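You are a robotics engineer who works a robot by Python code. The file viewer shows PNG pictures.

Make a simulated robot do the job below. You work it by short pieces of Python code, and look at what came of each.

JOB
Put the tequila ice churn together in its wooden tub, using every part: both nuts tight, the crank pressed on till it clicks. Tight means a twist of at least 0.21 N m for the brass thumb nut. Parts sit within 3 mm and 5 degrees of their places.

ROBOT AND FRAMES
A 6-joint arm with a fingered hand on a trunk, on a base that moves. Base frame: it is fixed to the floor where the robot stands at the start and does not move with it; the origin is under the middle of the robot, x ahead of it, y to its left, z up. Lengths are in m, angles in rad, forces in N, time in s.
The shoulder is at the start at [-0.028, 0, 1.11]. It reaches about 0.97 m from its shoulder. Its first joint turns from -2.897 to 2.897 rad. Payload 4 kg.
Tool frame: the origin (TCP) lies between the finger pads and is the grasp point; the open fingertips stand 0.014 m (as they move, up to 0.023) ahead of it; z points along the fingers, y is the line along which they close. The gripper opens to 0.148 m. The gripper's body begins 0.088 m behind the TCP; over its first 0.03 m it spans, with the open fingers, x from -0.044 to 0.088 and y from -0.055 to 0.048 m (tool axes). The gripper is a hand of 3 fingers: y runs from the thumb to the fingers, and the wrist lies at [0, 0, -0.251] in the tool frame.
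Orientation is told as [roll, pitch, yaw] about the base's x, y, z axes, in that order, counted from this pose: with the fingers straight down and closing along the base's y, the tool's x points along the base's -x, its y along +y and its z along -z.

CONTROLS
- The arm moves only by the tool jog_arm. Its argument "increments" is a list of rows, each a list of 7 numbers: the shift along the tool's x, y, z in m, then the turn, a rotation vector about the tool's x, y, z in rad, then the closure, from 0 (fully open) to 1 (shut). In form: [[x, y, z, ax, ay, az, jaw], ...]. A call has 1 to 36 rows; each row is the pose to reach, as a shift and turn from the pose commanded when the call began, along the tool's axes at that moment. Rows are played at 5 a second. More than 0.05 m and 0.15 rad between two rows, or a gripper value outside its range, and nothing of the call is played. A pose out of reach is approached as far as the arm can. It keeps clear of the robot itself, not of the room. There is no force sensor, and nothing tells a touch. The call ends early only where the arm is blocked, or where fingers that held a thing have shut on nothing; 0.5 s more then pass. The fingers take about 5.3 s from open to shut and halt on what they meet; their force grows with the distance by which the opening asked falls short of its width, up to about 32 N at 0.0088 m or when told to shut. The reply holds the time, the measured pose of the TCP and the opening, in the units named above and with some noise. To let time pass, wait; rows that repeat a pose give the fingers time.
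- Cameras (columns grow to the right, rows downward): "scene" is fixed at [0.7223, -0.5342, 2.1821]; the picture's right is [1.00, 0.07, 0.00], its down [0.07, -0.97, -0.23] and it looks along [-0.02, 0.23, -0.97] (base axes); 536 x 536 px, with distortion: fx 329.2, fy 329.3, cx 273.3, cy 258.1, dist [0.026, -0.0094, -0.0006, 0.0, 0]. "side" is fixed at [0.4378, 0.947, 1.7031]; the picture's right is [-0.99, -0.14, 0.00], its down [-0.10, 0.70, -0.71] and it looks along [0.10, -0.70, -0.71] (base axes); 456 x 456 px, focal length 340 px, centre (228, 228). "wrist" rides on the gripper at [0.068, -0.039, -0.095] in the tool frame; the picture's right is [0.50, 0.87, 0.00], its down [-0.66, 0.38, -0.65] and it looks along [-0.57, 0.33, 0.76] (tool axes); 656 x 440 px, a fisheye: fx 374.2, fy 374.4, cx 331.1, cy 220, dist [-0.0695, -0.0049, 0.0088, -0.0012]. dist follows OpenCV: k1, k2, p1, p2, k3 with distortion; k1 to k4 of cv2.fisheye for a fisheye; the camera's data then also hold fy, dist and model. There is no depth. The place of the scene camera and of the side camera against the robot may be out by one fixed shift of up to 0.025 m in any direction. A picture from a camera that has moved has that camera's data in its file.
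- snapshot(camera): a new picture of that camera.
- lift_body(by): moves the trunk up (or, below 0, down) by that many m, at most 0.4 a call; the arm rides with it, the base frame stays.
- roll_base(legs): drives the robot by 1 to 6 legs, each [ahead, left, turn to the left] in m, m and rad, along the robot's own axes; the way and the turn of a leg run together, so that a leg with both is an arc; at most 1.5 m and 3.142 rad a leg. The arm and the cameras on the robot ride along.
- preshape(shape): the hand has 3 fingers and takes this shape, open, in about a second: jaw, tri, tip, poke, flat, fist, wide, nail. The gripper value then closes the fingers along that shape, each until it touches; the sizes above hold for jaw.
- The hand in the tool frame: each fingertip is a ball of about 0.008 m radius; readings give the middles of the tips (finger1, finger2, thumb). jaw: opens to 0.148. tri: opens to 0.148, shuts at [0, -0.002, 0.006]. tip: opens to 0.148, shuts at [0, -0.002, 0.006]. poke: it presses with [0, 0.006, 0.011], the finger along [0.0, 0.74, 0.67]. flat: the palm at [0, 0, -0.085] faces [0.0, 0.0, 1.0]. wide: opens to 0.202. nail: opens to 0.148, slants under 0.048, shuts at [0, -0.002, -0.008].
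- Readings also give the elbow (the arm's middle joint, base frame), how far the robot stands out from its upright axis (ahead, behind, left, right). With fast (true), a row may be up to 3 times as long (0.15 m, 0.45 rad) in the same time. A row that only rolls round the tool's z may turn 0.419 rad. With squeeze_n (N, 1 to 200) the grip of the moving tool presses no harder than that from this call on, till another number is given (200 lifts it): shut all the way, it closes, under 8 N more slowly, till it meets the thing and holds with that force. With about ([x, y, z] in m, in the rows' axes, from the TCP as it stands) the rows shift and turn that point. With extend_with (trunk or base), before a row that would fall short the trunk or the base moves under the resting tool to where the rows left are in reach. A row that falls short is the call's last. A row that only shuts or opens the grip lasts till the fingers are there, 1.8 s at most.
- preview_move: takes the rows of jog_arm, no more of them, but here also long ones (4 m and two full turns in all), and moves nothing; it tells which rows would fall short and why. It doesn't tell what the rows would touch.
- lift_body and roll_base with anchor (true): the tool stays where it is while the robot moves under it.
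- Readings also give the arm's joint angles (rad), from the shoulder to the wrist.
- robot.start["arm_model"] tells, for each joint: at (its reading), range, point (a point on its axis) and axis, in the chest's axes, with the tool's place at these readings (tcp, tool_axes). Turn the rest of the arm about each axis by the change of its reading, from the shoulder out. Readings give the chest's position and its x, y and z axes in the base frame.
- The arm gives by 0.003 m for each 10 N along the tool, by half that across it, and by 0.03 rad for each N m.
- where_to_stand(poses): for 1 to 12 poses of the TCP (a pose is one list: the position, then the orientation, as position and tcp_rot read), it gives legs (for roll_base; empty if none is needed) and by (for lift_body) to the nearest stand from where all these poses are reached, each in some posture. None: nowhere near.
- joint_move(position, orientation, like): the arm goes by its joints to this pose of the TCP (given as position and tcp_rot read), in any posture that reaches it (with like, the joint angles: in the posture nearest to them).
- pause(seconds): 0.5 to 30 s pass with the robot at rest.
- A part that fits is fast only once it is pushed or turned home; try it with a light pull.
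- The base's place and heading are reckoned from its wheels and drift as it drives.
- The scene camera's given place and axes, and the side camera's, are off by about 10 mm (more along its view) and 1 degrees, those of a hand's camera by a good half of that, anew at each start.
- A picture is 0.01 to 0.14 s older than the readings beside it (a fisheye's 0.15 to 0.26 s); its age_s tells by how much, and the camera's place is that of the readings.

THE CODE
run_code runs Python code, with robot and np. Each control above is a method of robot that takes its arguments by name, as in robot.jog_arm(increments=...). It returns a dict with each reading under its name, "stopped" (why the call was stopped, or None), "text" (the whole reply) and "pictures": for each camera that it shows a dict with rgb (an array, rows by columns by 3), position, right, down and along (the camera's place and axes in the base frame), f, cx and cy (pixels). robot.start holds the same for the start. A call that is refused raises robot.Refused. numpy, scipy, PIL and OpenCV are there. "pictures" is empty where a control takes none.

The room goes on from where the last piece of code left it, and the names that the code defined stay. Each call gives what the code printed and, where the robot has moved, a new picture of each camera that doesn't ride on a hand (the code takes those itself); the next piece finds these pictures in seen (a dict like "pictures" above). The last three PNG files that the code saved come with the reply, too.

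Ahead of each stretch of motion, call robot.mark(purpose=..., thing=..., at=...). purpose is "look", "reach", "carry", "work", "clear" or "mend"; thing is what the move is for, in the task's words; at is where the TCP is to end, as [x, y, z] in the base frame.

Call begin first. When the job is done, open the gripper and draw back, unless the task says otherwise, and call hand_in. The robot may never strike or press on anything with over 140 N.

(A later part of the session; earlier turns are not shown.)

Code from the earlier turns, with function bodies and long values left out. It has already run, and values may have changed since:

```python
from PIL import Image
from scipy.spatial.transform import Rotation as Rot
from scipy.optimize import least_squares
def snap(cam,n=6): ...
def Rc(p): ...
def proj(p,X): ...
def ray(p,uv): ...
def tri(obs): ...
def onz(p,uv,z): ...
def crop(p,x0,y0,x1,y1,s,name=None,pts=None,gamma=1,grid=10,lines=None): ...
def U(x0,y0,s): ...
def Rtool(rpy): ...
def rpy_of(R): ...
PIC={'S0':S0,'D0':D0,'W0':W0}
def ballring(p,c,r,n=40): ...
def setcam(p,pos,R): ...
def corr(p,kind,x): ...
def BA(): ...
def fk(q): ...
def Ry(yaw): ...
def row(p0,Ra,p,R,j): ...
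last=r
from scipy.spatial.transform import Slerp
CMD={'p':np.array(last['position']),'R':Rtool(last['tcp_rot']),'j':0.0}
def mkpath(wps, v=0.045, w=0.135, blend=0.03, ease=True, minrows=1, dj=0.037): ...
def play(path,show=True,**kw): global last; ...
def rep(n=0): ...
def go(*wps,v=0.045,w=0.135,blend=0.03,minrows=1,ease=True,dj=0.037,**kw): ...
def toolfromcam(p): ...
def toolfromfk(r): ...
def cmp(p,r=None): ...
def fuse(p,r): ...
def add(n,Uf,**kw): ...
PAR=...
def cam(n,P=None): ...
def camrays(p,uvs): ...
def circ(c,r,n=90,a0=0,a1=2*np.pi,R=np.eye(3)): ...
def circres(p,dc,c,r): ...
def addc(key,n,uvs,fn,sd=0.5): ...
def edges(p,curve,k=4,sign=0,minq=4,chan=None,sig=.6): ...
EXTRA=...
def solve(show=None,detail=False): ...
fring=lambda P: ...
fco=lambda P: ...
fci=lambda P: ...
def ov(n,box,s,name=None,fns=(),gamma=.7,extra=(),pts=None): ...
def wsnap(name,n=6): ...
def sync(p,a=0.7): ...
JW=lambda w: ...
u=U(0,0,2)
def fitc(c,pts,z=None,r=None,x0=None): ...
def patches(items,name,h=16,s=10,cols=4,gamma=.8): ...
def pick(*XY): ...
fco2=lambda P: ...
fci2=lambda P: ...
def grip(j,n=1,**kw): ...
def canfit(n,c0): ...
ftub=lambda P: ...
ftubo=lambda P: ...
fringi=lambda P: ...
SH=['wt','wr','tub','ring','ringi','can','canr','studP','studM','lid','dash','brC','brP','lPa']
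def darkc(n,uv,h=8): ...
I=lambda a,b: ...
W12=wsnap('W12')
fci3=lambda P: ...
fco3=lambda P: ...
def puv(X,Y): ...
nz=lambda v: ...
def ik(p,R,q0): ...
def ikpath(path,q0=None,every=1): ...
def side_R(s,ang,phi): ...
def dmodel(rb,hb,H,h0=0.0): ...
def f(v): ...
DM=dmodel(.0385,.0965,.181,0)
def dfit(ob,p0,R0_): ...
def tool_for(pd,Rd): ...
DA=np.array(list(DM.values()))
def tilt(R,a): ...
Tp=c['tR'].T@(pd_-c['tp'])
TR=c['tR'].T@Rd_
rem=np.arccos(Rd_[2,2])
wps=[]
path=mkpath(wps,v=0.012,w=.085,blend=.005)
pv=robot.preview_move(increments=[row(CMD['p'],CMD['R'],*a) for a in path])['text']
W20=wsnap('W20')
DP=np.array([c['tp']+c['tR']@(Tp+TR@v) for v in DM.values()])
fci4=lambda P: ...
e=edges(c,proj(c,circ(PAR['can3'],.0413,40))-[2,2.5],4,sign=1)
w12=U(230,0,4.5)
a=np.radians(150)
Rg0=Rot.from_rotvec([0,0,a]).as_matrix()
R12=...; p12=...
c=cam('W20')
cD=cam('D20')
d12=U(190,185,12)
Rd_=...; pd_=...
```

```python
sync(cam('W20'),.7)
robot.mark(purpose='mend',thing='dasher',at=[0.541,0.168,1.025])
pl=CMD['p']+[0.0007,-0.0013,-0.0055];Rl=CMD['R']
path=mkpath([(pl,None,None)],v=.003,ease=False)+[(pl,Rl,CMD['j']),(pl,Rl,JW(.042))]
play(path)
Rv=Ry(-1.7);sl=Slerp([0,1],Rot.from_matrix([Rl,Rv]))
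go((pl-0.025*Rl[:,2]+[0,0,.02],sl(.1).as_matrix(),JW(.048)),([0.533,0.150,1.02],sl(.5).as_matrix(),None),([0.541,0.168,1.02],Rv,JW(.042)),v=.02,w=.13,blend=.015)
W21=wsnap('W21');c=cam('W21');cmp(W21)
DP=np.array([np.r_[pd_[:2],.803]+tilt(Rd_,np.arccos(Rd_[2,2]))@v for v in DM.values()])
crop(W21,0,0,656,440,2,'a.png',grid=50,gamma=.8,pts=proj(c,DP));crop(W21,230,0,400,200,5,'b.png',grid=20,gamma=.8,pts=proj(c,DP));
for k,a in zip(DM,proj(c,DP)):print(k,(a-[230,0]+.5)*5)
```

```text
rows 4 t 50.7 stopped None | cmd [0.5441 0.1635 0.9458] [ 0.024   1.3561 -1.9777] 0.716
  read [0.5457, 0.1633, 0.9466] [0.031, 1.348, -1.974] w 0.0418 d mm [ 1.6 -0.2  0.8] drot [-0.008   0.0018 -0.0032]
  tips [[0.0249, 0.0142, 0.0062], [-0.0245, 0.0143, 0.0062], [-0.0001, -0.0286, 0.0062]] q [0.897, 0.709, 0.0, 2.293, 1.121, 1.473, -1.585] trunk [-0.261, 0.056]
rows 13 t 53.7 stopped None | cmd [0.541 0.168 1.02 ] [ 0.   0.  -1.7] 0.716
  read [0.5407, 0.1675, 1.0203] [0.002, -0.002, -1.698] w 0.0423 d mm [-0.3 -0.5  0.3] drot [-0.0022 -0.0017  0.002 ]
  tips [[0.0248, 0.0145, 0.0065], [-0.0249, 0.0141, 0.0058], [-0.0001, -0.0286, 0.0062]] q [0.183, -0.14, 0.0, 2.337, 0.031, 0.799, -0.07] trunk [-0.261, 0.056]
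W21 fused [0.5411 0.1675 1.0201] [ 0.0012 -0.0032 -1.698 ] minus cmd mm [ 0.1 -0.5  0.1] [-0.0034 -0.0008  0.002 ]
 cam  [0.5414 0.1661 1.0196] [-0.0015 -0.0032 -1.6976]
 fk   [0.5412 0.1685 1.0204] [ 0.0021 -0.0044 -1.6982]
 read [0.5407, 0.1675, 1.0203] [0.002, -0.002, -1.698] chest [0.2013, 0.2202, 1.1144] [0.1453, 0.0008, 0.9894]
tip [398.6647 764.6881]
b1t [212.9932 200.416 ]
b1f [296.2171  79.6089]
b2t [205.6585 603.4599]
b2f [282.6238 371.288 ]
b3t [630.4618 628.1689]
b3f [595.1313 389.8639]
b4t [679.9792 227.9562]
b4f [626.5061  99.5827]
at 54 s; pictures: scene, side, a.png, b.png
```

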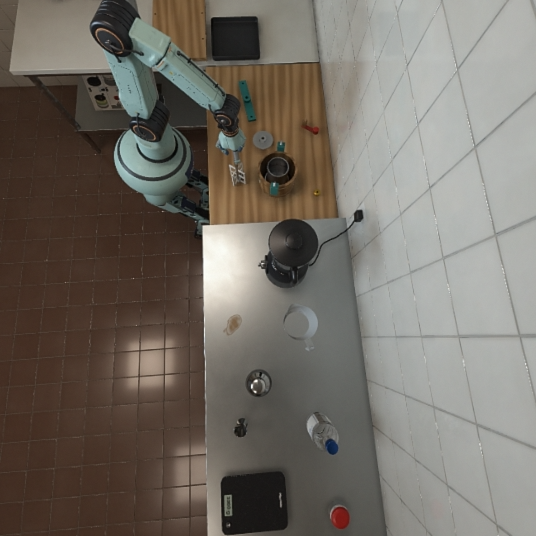

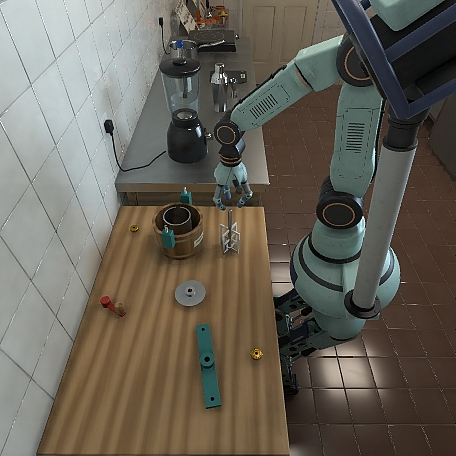

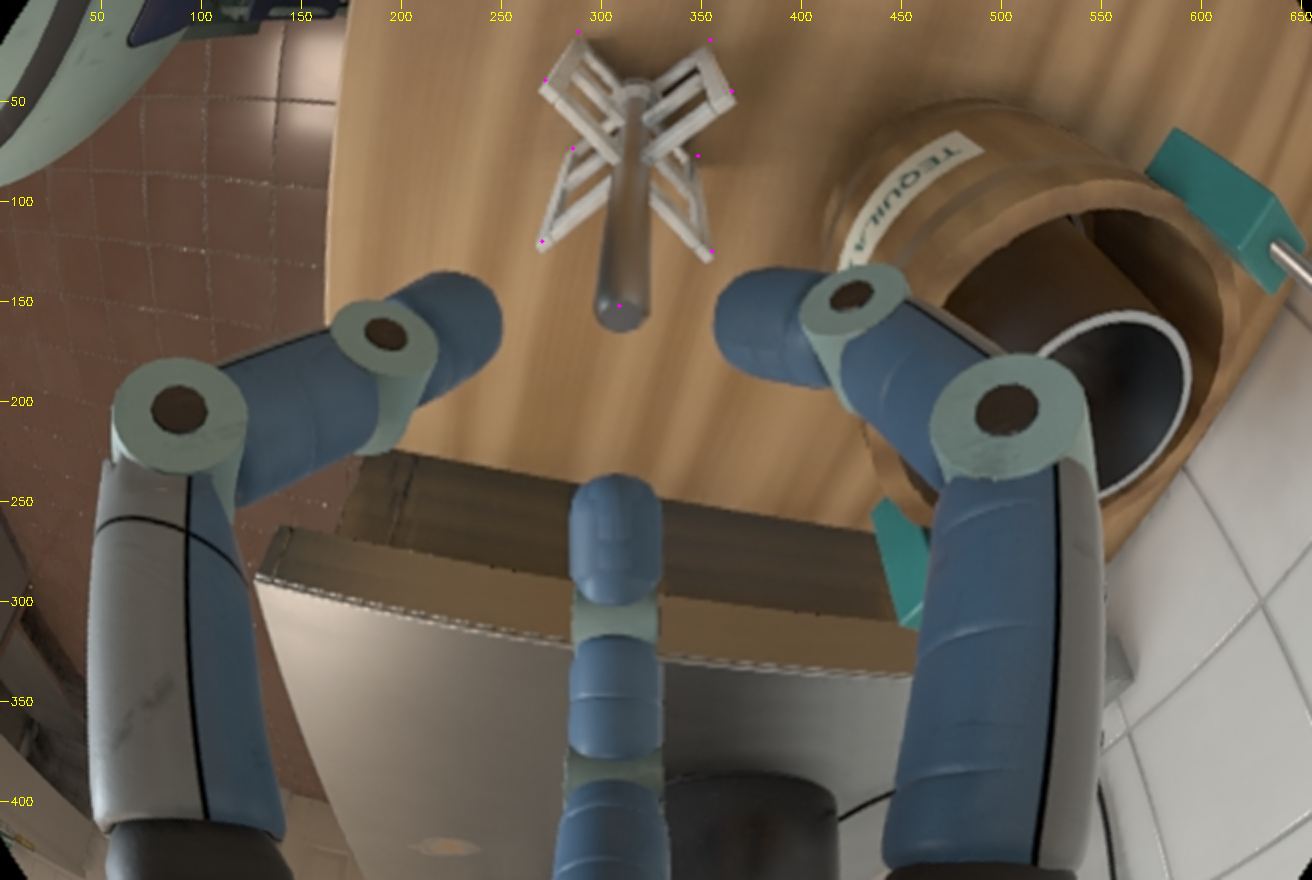

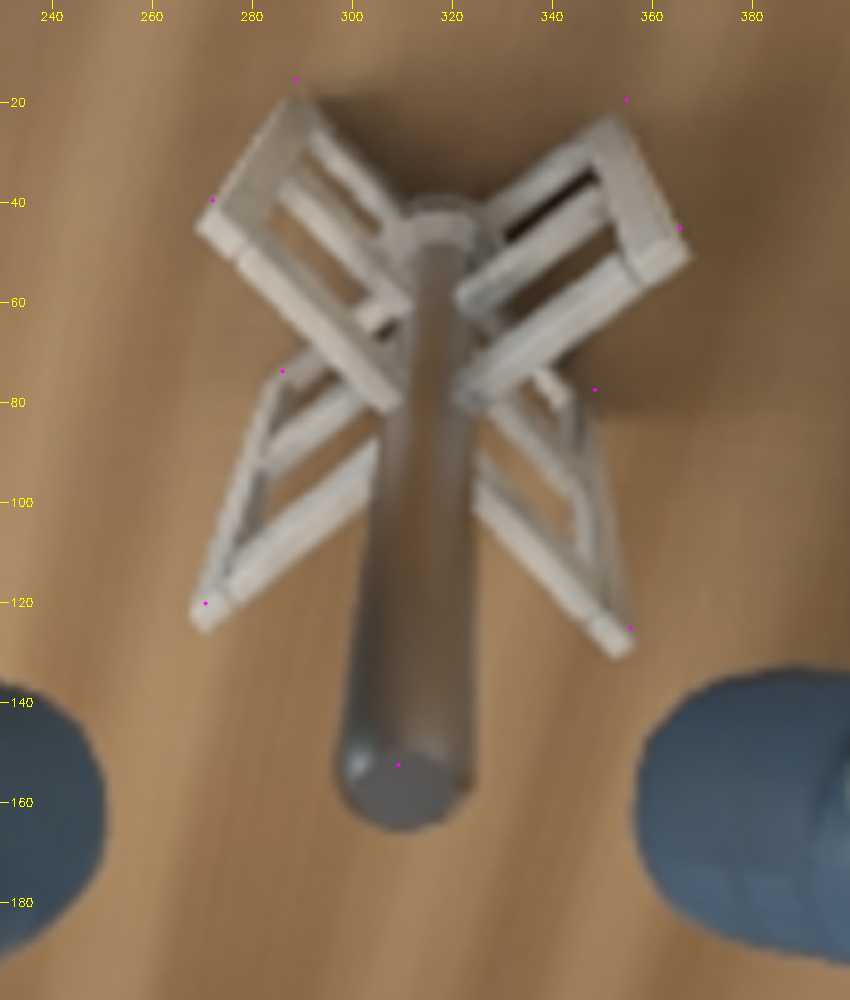

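```python
w5=U(230,0,5)
ob=[(c,k,w5(*a),1) for k,a in dict(b1t=(204,217),b2t=(196,623),b3t=(626,652),b4t=(683,247),b1f=(296,96),b4f=(617,122),tip=(404,792)).items()]
def f(v):
    m=dmodel(v[3],v[4],v[5],0);R=Rot.from_rotvec([0,0,v[2]]).as_matrix()
    return np.concatenate([(proj(cc,np.r_[v[:2],.8032]+R@m[k])[0]-uv)/s for cc,k,uv,s in ob]+[[(v[5]-.1808)/.0005]])
s=least_squares(f,[.541,.166,np.arctan2(Rd_[1,0],Rd_[0,0]),.0385,.0965,.181]);print(s.x,np.round(s.fun,1))
dx,dy,dyaw=s.x[:3];DM=dmodel(*s.x[3:6],0)
sync(cam('W21'),.8)
robot.mark(purpose='reach',thing='dasher',at=[float(dx),float(dy),0.97])
path=mkpath([([dx,dy,0.970],-1.7,JW(.026))],v=0.018);path+=[(path[-1][0],path[-1][1],JW(.003))]
play(path,squeeze_n=9)
W22=wsnap('W22');c=cam('W22');cmp(W22)
pd_=np.array([dx,dy,.8032]);Rd_=Rot.from_rotvec([0,0,dyaw]).as_matrix()
DP=np.array([pd_+Rd_@v for v in DM.values()])
crop(W22,220,0,400,270,4.5,'b.png',grid=20,gamma=.8,pts=proj(c,DP));
Tp=c['tR'].T@(pd_-c['tp']);TR=c['tR'].T@Rd_;print(Tp)
```

```text
[0.5424 0.1648 2.6706 0.0389 0.0967 0.1807] [ 1.2  0.4  0.8  0.3  0.2 -0.1 -0.6  0.6 -0.5 -0.7  1.9 -1.5 -1.8  0.2 -0.3]
rows 6 t 56.4 stopped None | cmd [0.5424 0.1648 0.97  ] [ 0.   0.  -1.7] 0.98
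  read [0.5437, 0.1663, 0.9703] [-0.001, -0.001, -1.701] w 0.0089 d mm [1.3 1.5 0.3] drot [-0.0009  0.0011 -0.001 ]
  tips [[0.0099, 0.0066, 0.006], [-0.0106, 0.0061, 0.0057], [0.0004, -0.0128, 0.006]] q [0.19, -0.024, 0.0, 2.396, 0.045, 0.628, -0.089] trunk [-0.261, 0.056]
W22 fused [0.5426 0.1653 0.9692] [-0.0013 -0.0006 -1.7004] minus cmd mm [ 0.1  0.4 -0.8] [-0.0005  0.0013 -0.0004]
 cam  [0.5426 0.1635 0.9686] [-0.0014  0.0004 -1.6984]
 fk   [0.5417 0.1658 0.9687] [-0.0014 -0.001  -1.7011]
 read [0.5437, 0.1663, 0.9703] [-0.001, -0.001, -1.701] chest [0.2014, 0.2202, 1.1144] [0.1455, 0.0008, 0.9894]
[-0.0003  0.0001  0.166 ]
at 56 s; pictures: scene, side, b.png
```

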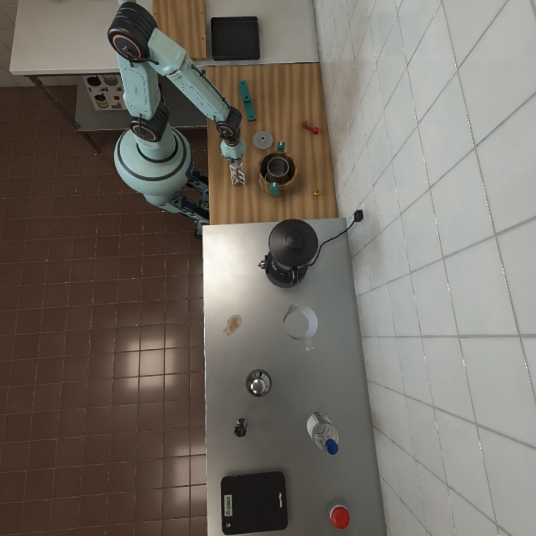

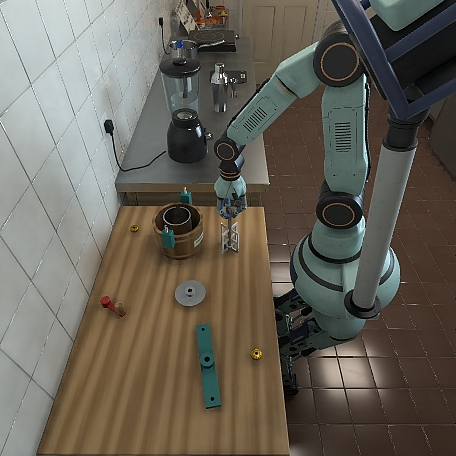

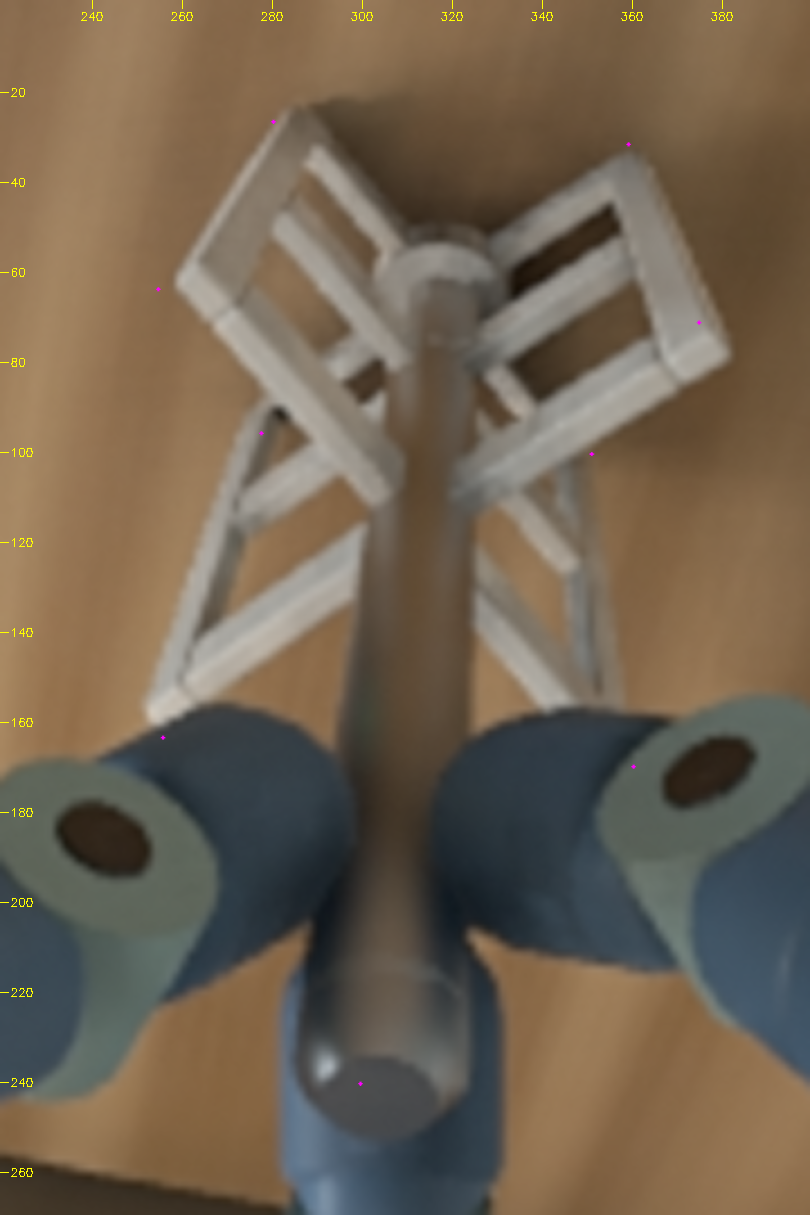

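```python
sync(W22,.5);kx,ky=PAR['can4'][:2]
robot.mark(purpose='carry',thing='dasher',at=[float(kx),float(ky),0.988])
go(([dx,dy,1.125],-1.3,None),([kx,ky,1.128],-0.59,None),([kx,ky,1.111],None,None),v=0.024,blend=0.04)
W23=wsnap('W23');cmp(W23);c=cam('W23')
DP=np.array([c['tp']+c['tR']@(Tp+TR@v) for v in DM.values()])
crop(W23,220,0,400,270,4.5,'b.png',grid=20,gamma=.8,pts=proj(c,DP));
patches([('W23','studP',None),('W23','studM',None),('W23','lPb',None),('W23','hub',None)],'a.png')
```

```text
rows 16 t 59.9 stopped None | cmd [0.7189 0.1733 1.111 ] [ 0.    0.   -0.59] 0.98
  read [0.7195, 0.1743, 1.1114] [-0.004, 0.0, -0.591] w 0.0092 d mm [0.6 1.  0.4] drot [-0.0033  0.0022 -0.001 ]
  tips [[0.01, 0.0062, 0.0049], [-0.0096, 0.0062, 0.0052], [0.0002, -0.0109, 0.0061]] q [0.106, 0.18, 0.0, 1.621, 0.012, 1.199, -1.084] trunk [-0.261, 0.056]
W23 fused [0.7195 0.1739 1.1109] [-0.0049  0.0004 -0.5907] minus cmd mm [ 0.6  0.5 -0.1] [-0.0038  0.003  -0.0007]
 cam  [0.7201 0.1727 1.1106] [-0.0053 -0.0002 -0.5899]
 fk   [0.719  0.1744 1.1106] [-0.0053  0.001  -0.5909]
 read [0.7195, 0.1743, 1.1114] [-0.004, 0.0, -0.591] chest [0.2012, 0.2202, 1.1143] [0.1453, 0.0008, 0.9894]
at 60 s; pictures: scene, side, b.png, a.png
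```

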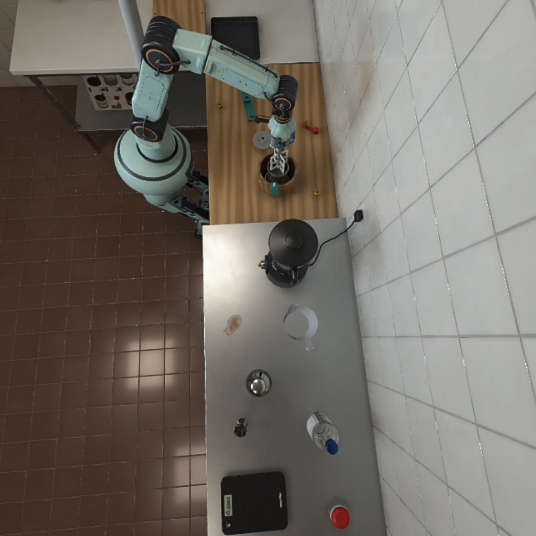

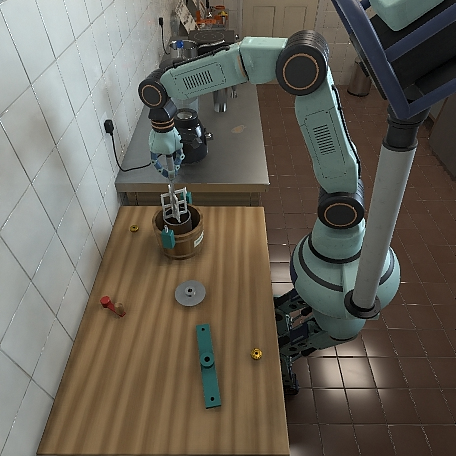

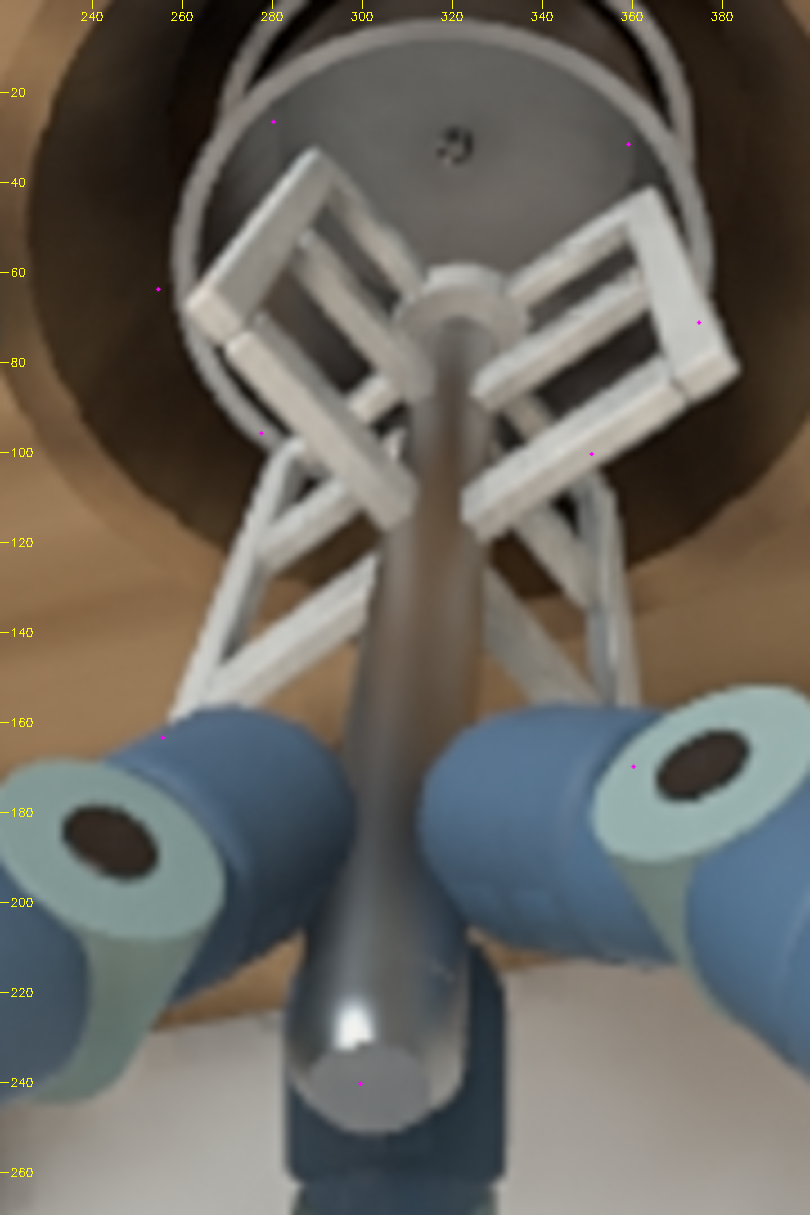

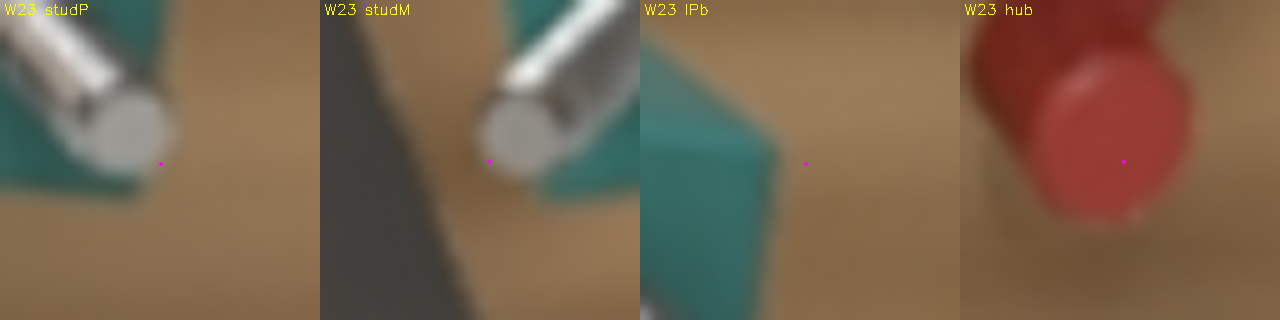

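```python
W24=wsnap('W24');cmp(W24);c=cam('W24');print(W24['age_s'])
Image.fromarray(np.hstack([crop(W23,230,0,400,270,4,grid=20,gamma=.8,pts=proj(c,DP)),crop(W24,230,0,400,270,4,grid=20,gamma=.8,pts=proj(c,DP))])).save('b.png')
patches([('W24','studP',None),('W24','studM',None),('W24','lPb',None),('W24','hub',None)],'a.png')
```

```text
W24 fused [0.7195 0.1739 1.1109] [-0.0049  0.0004 -0.5907] minus cmd mm [ 0.6  0.5 -0.1] [-0.0038  0.003  -0.0007]
 cam  [0.7201 0.1727 1.1106] [-0.0053 -0.0002 -0.5899]
 fk   [0.719  0.1744 1.1106] [-0.0053  0.001  -0.5909]
 read [0.7195, 0.1743, 1.1114] [-0.004, 0.0, -0.591] chest [0.2012, 0.2202, 1.1143] [0.1453, 0.0008, 0.9894]
0.221
at 60 s; pictures: b.png, a.png
```

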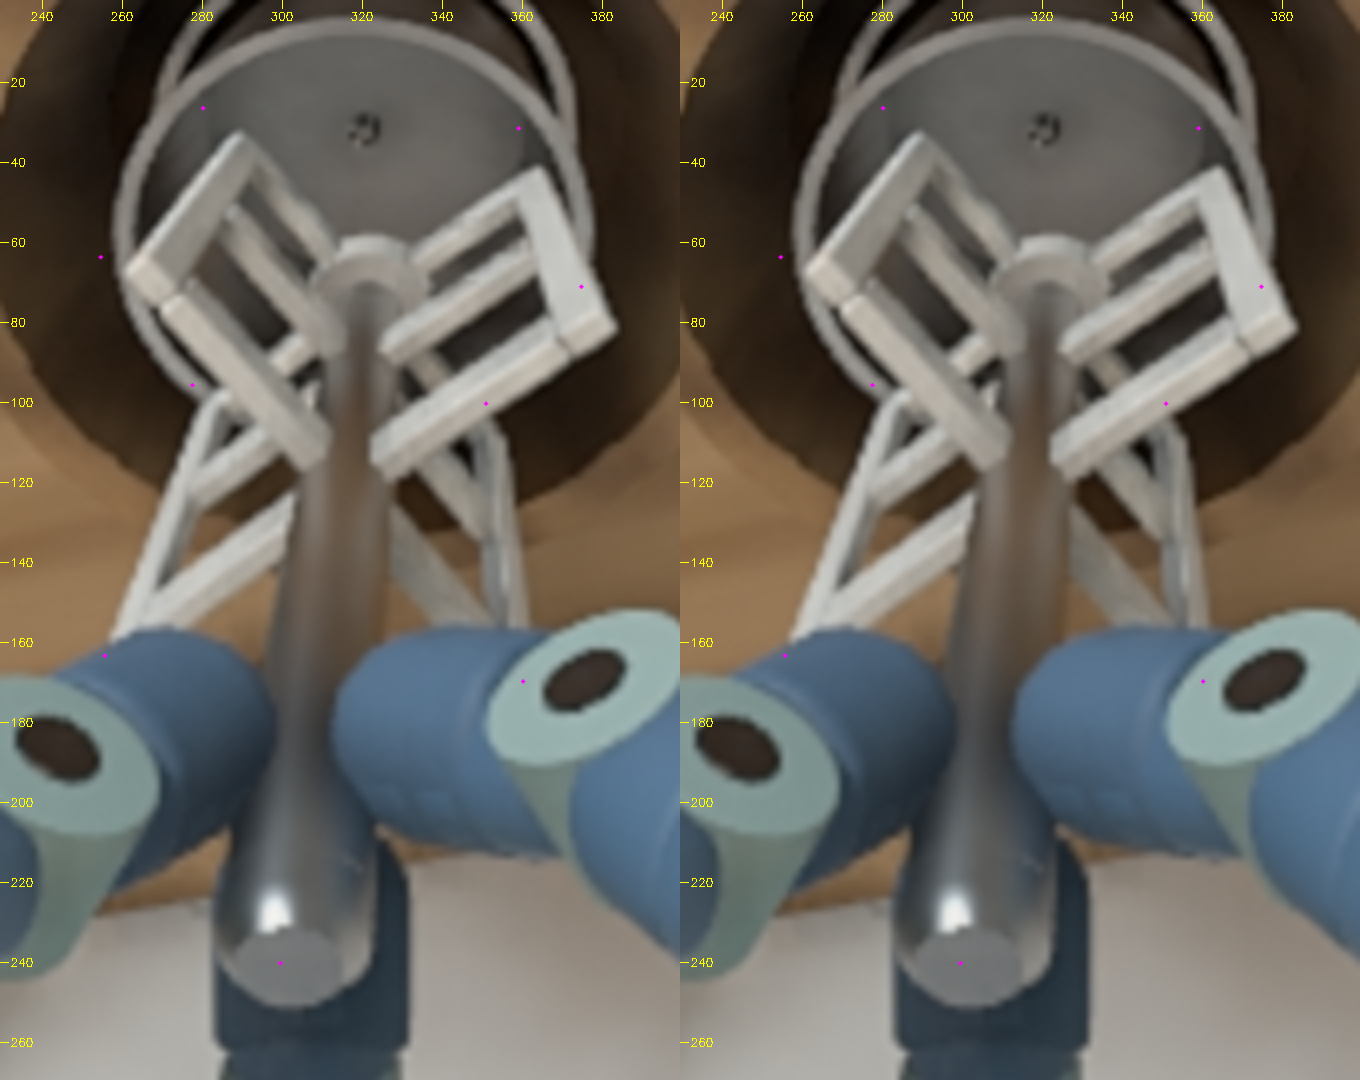

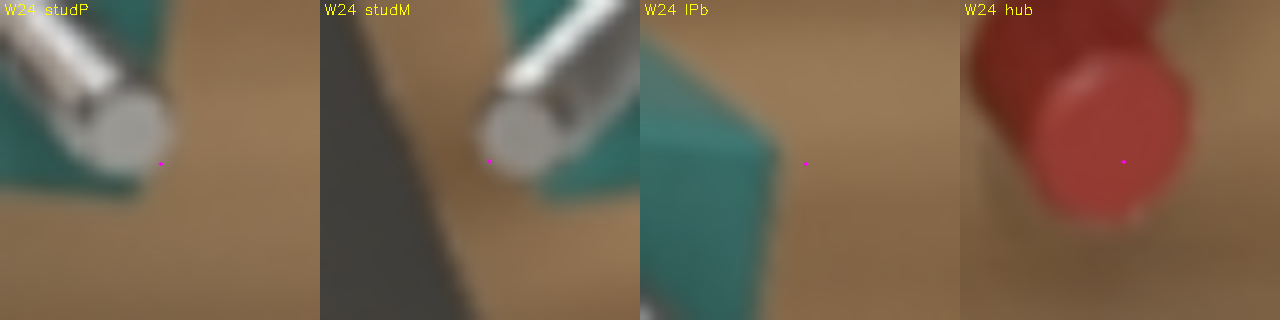

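```python
def wait(t=0.5):
    global last
    last=robot.pause(seconds=t);rep()
wait(0.8)
W25=wsnap('W25');cmp(W25);c=cam('W25')
Image.fromarray(np.hstack([crop(W23,230,0,400,270,4,grid=20,gamma=.8,pts=proj(c,DP)),crop(W25,230,0,400,270,4,grid=20,gamma=.8,pts=proj(c,DP))])).save('b.png')
patches([('W25','studP',None),('W25','studM',None),('W25','lPb',None),('W25','hub',None)],'a.png')
PIC['D25']=snap('side');crop(PIC['D25'],140,160,220,240,12,'c.png',gamma=.8,pts=proj(cD,DP),lines=[proj(cD,circ(PAR['can4'],.043))]);
```

```text
rows 0 t 60.7 stopped None | cmd [0.7189 0.1733 1.111 ] [ 0.    0.   -0.59] 0.98
  read [0.7197, 0.1743, 1.1115] [-0.002, -0.003, -0.595] w 0.0092 d mm [0.8 1.  0.5] drot [-0.0033 -0.0014 -0.005 ]
  tips [[0.01, 0.0062, 0.0049], [-0.0096, 0.0062, 0.0052], [0.0002, -0.0109, 0.0061]] q [0.106, 0.176, 0.0, 1.623, 0.012, 1.196, -1.082] trunk [-0.261, 0.056]
W25 fused [0.7197 0.1736 1.1115] [-0.0033 -0.0028 -0.5934] minus cmd mm [0.8 0.3 0.5] [-0.0043 -0.0005 -0.0034]
 cam  [0.7203 0.1718 1.1109] [-0.0055 -0.0018 -0.5922]
 fk   [0.7193 0.1744 1.1119] [-0.0031 -0.0032 -0.5928]
 read [0.7197, 0.1743, 1.1115] [-0.002, -0.003, -0.595] chest [0.2014, 0.2202, 1.1144] [0.1455, 0.0008, 0.9894]
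at 61 s; pictures: scene, side, b.png, a.png, c.png
```

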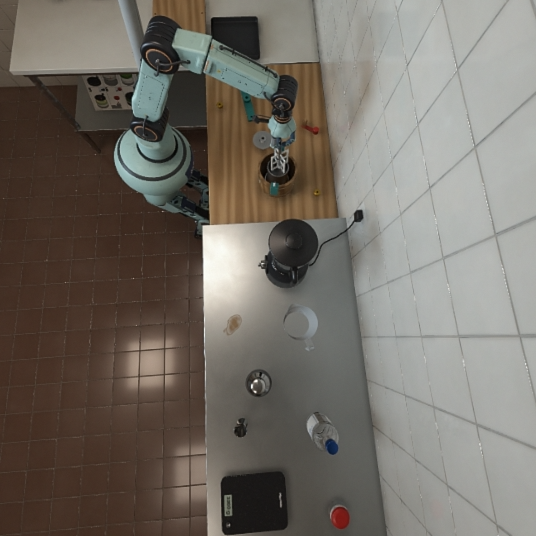

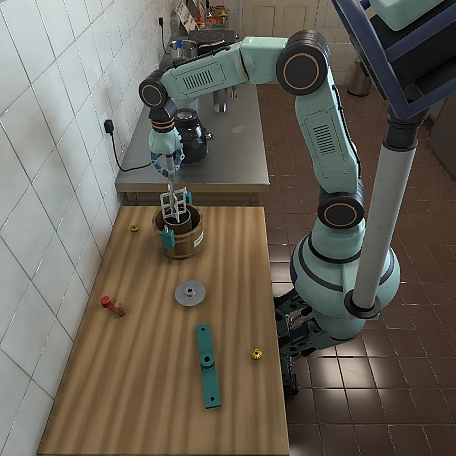

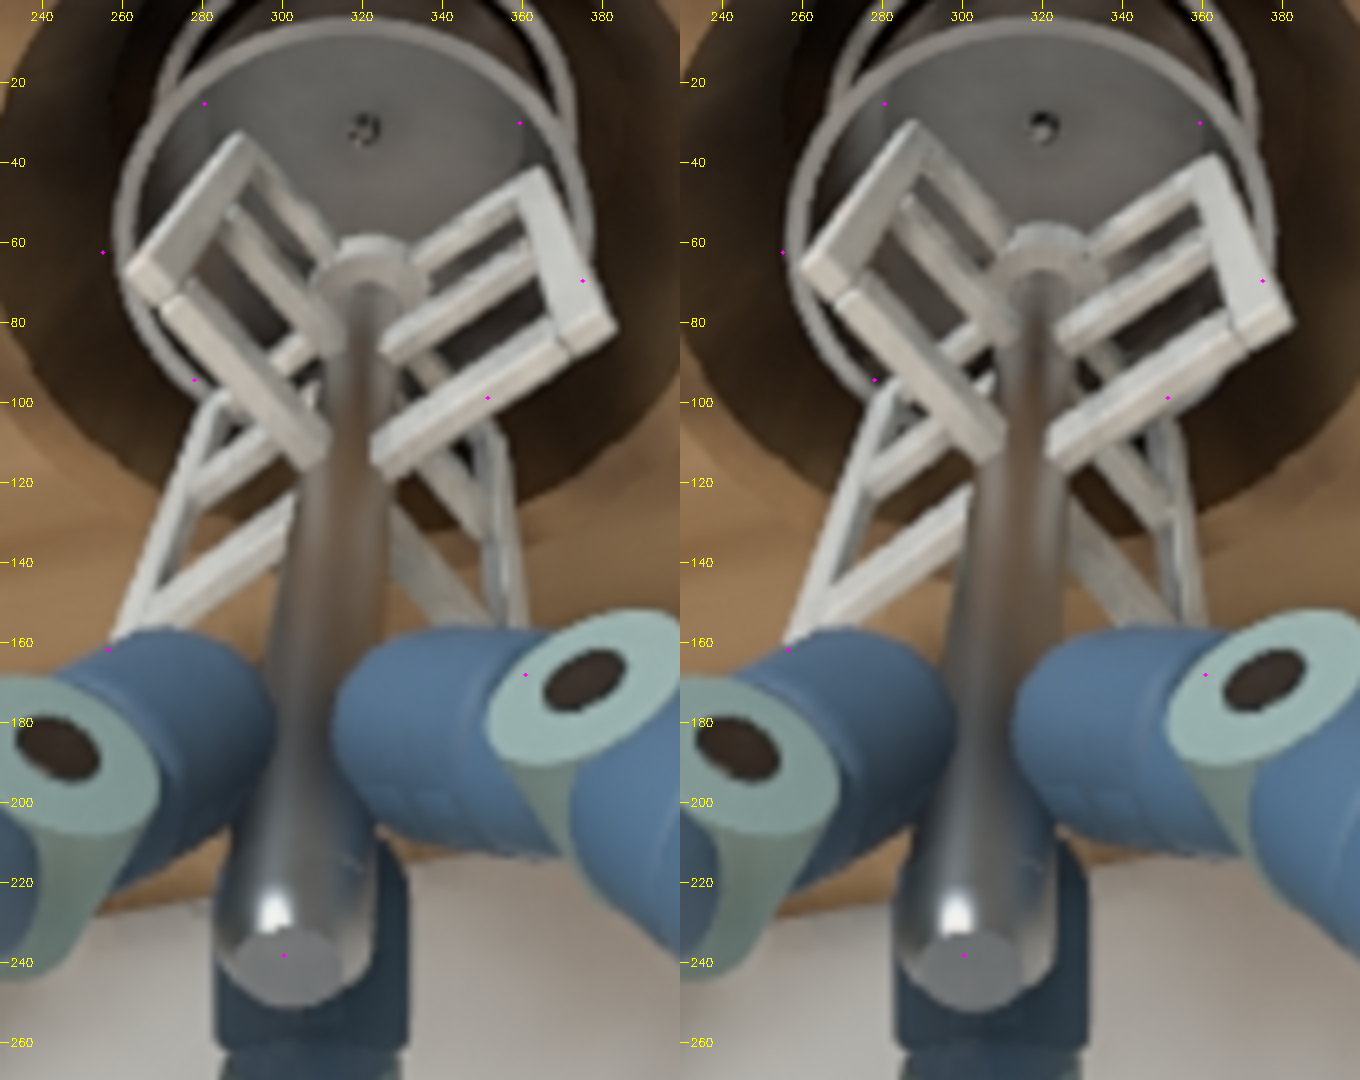

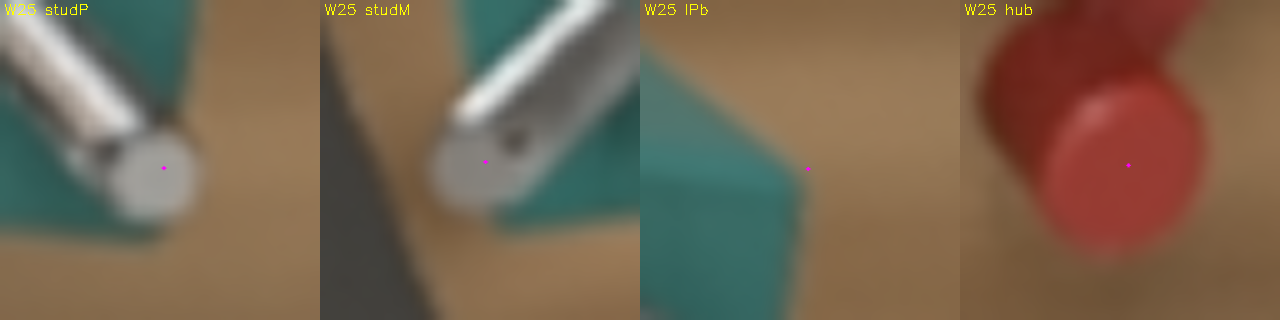

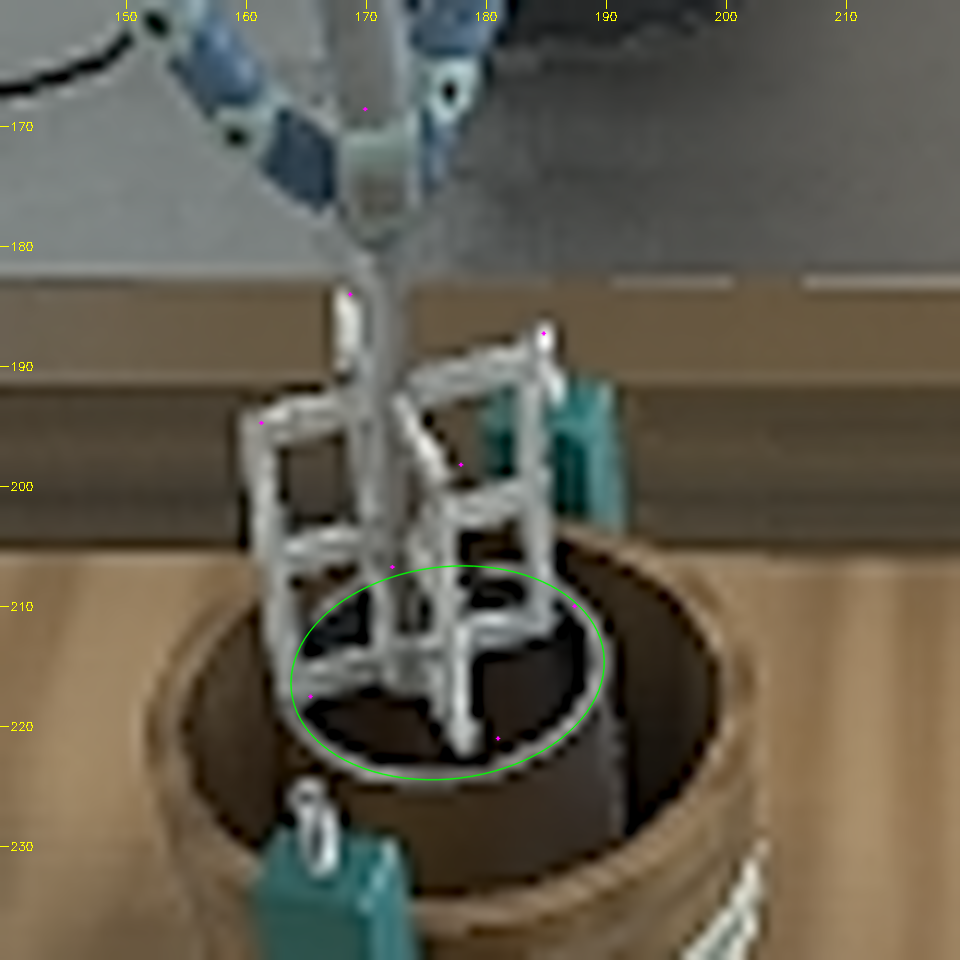

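```python
wait(2.5)
W26=wsnap('W26');cmp(W26);c=cam('W26')
Image.fromarray(np.hstack([crop(W25,230,0,400,270,4,grid=20,gamma=.8,pts=proj(c,DP)),crop(W26,230,0,400,270,4,grid=20,gamma=.8,pts=proj(c,DP))])).save('b.png')
patches([('W26','studP',None),('W26','studM',None),('W26','lPb',None),('W26','hub',None)],'a.png')
PIC['D26']=snap('side');crop(PIC['D26'],140,160,220,240,12,'c.png',gamma=.8,pts=proj(cD,DP),lines=[proj(cD,circ(PAR['can4'],.043))]);
```

```text
rows 0 t 63.2 stopped None | cmd [0.7189 0.1733 1.111 ] [ 0.    0.   -0.59] 0.98
  read [0.7197, 0.1743, 1.1116] [-0.002, -0.003, -0.595] w 0.0088 d mm [0.8 1.  0.6] drot [-0.0033 -0.0014 -0.005 ]
  tips [[0.0104, 0.0058, 0.0061], [-0.0096, 0.0062, 0.0052], [0.0002, -0.0109, 0.0061]] q [0.106, 0.176, 0.0, 1.623, 0.012, 1.196, -1.082] trunk [-0.261, 0.056]
W26 fused [0.7197 0.1736 1.1115] [-0.0033 -0.0028 -0.5934] minus cmd mm [0.8 0.3 0.5] [-0.0043 -0.0005 -0.0034]
 cam  [0.7203 0.1718 1.1109] [-0.0055 -0.0018 -0.5922]
 fk   [0.7193 0.1744 1.1119] [-0.0031 -0.0032 -0.5928]
 read [0.7197, 0.1743, 1.1116] [-0.002, -0.003, -0.595] chest [0.2014, 0.2202, 1.1144] [0.1455, 0.0008, 0.9894]
at 63 s; pictures: scene, side, b.png, a.png, c.png
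```

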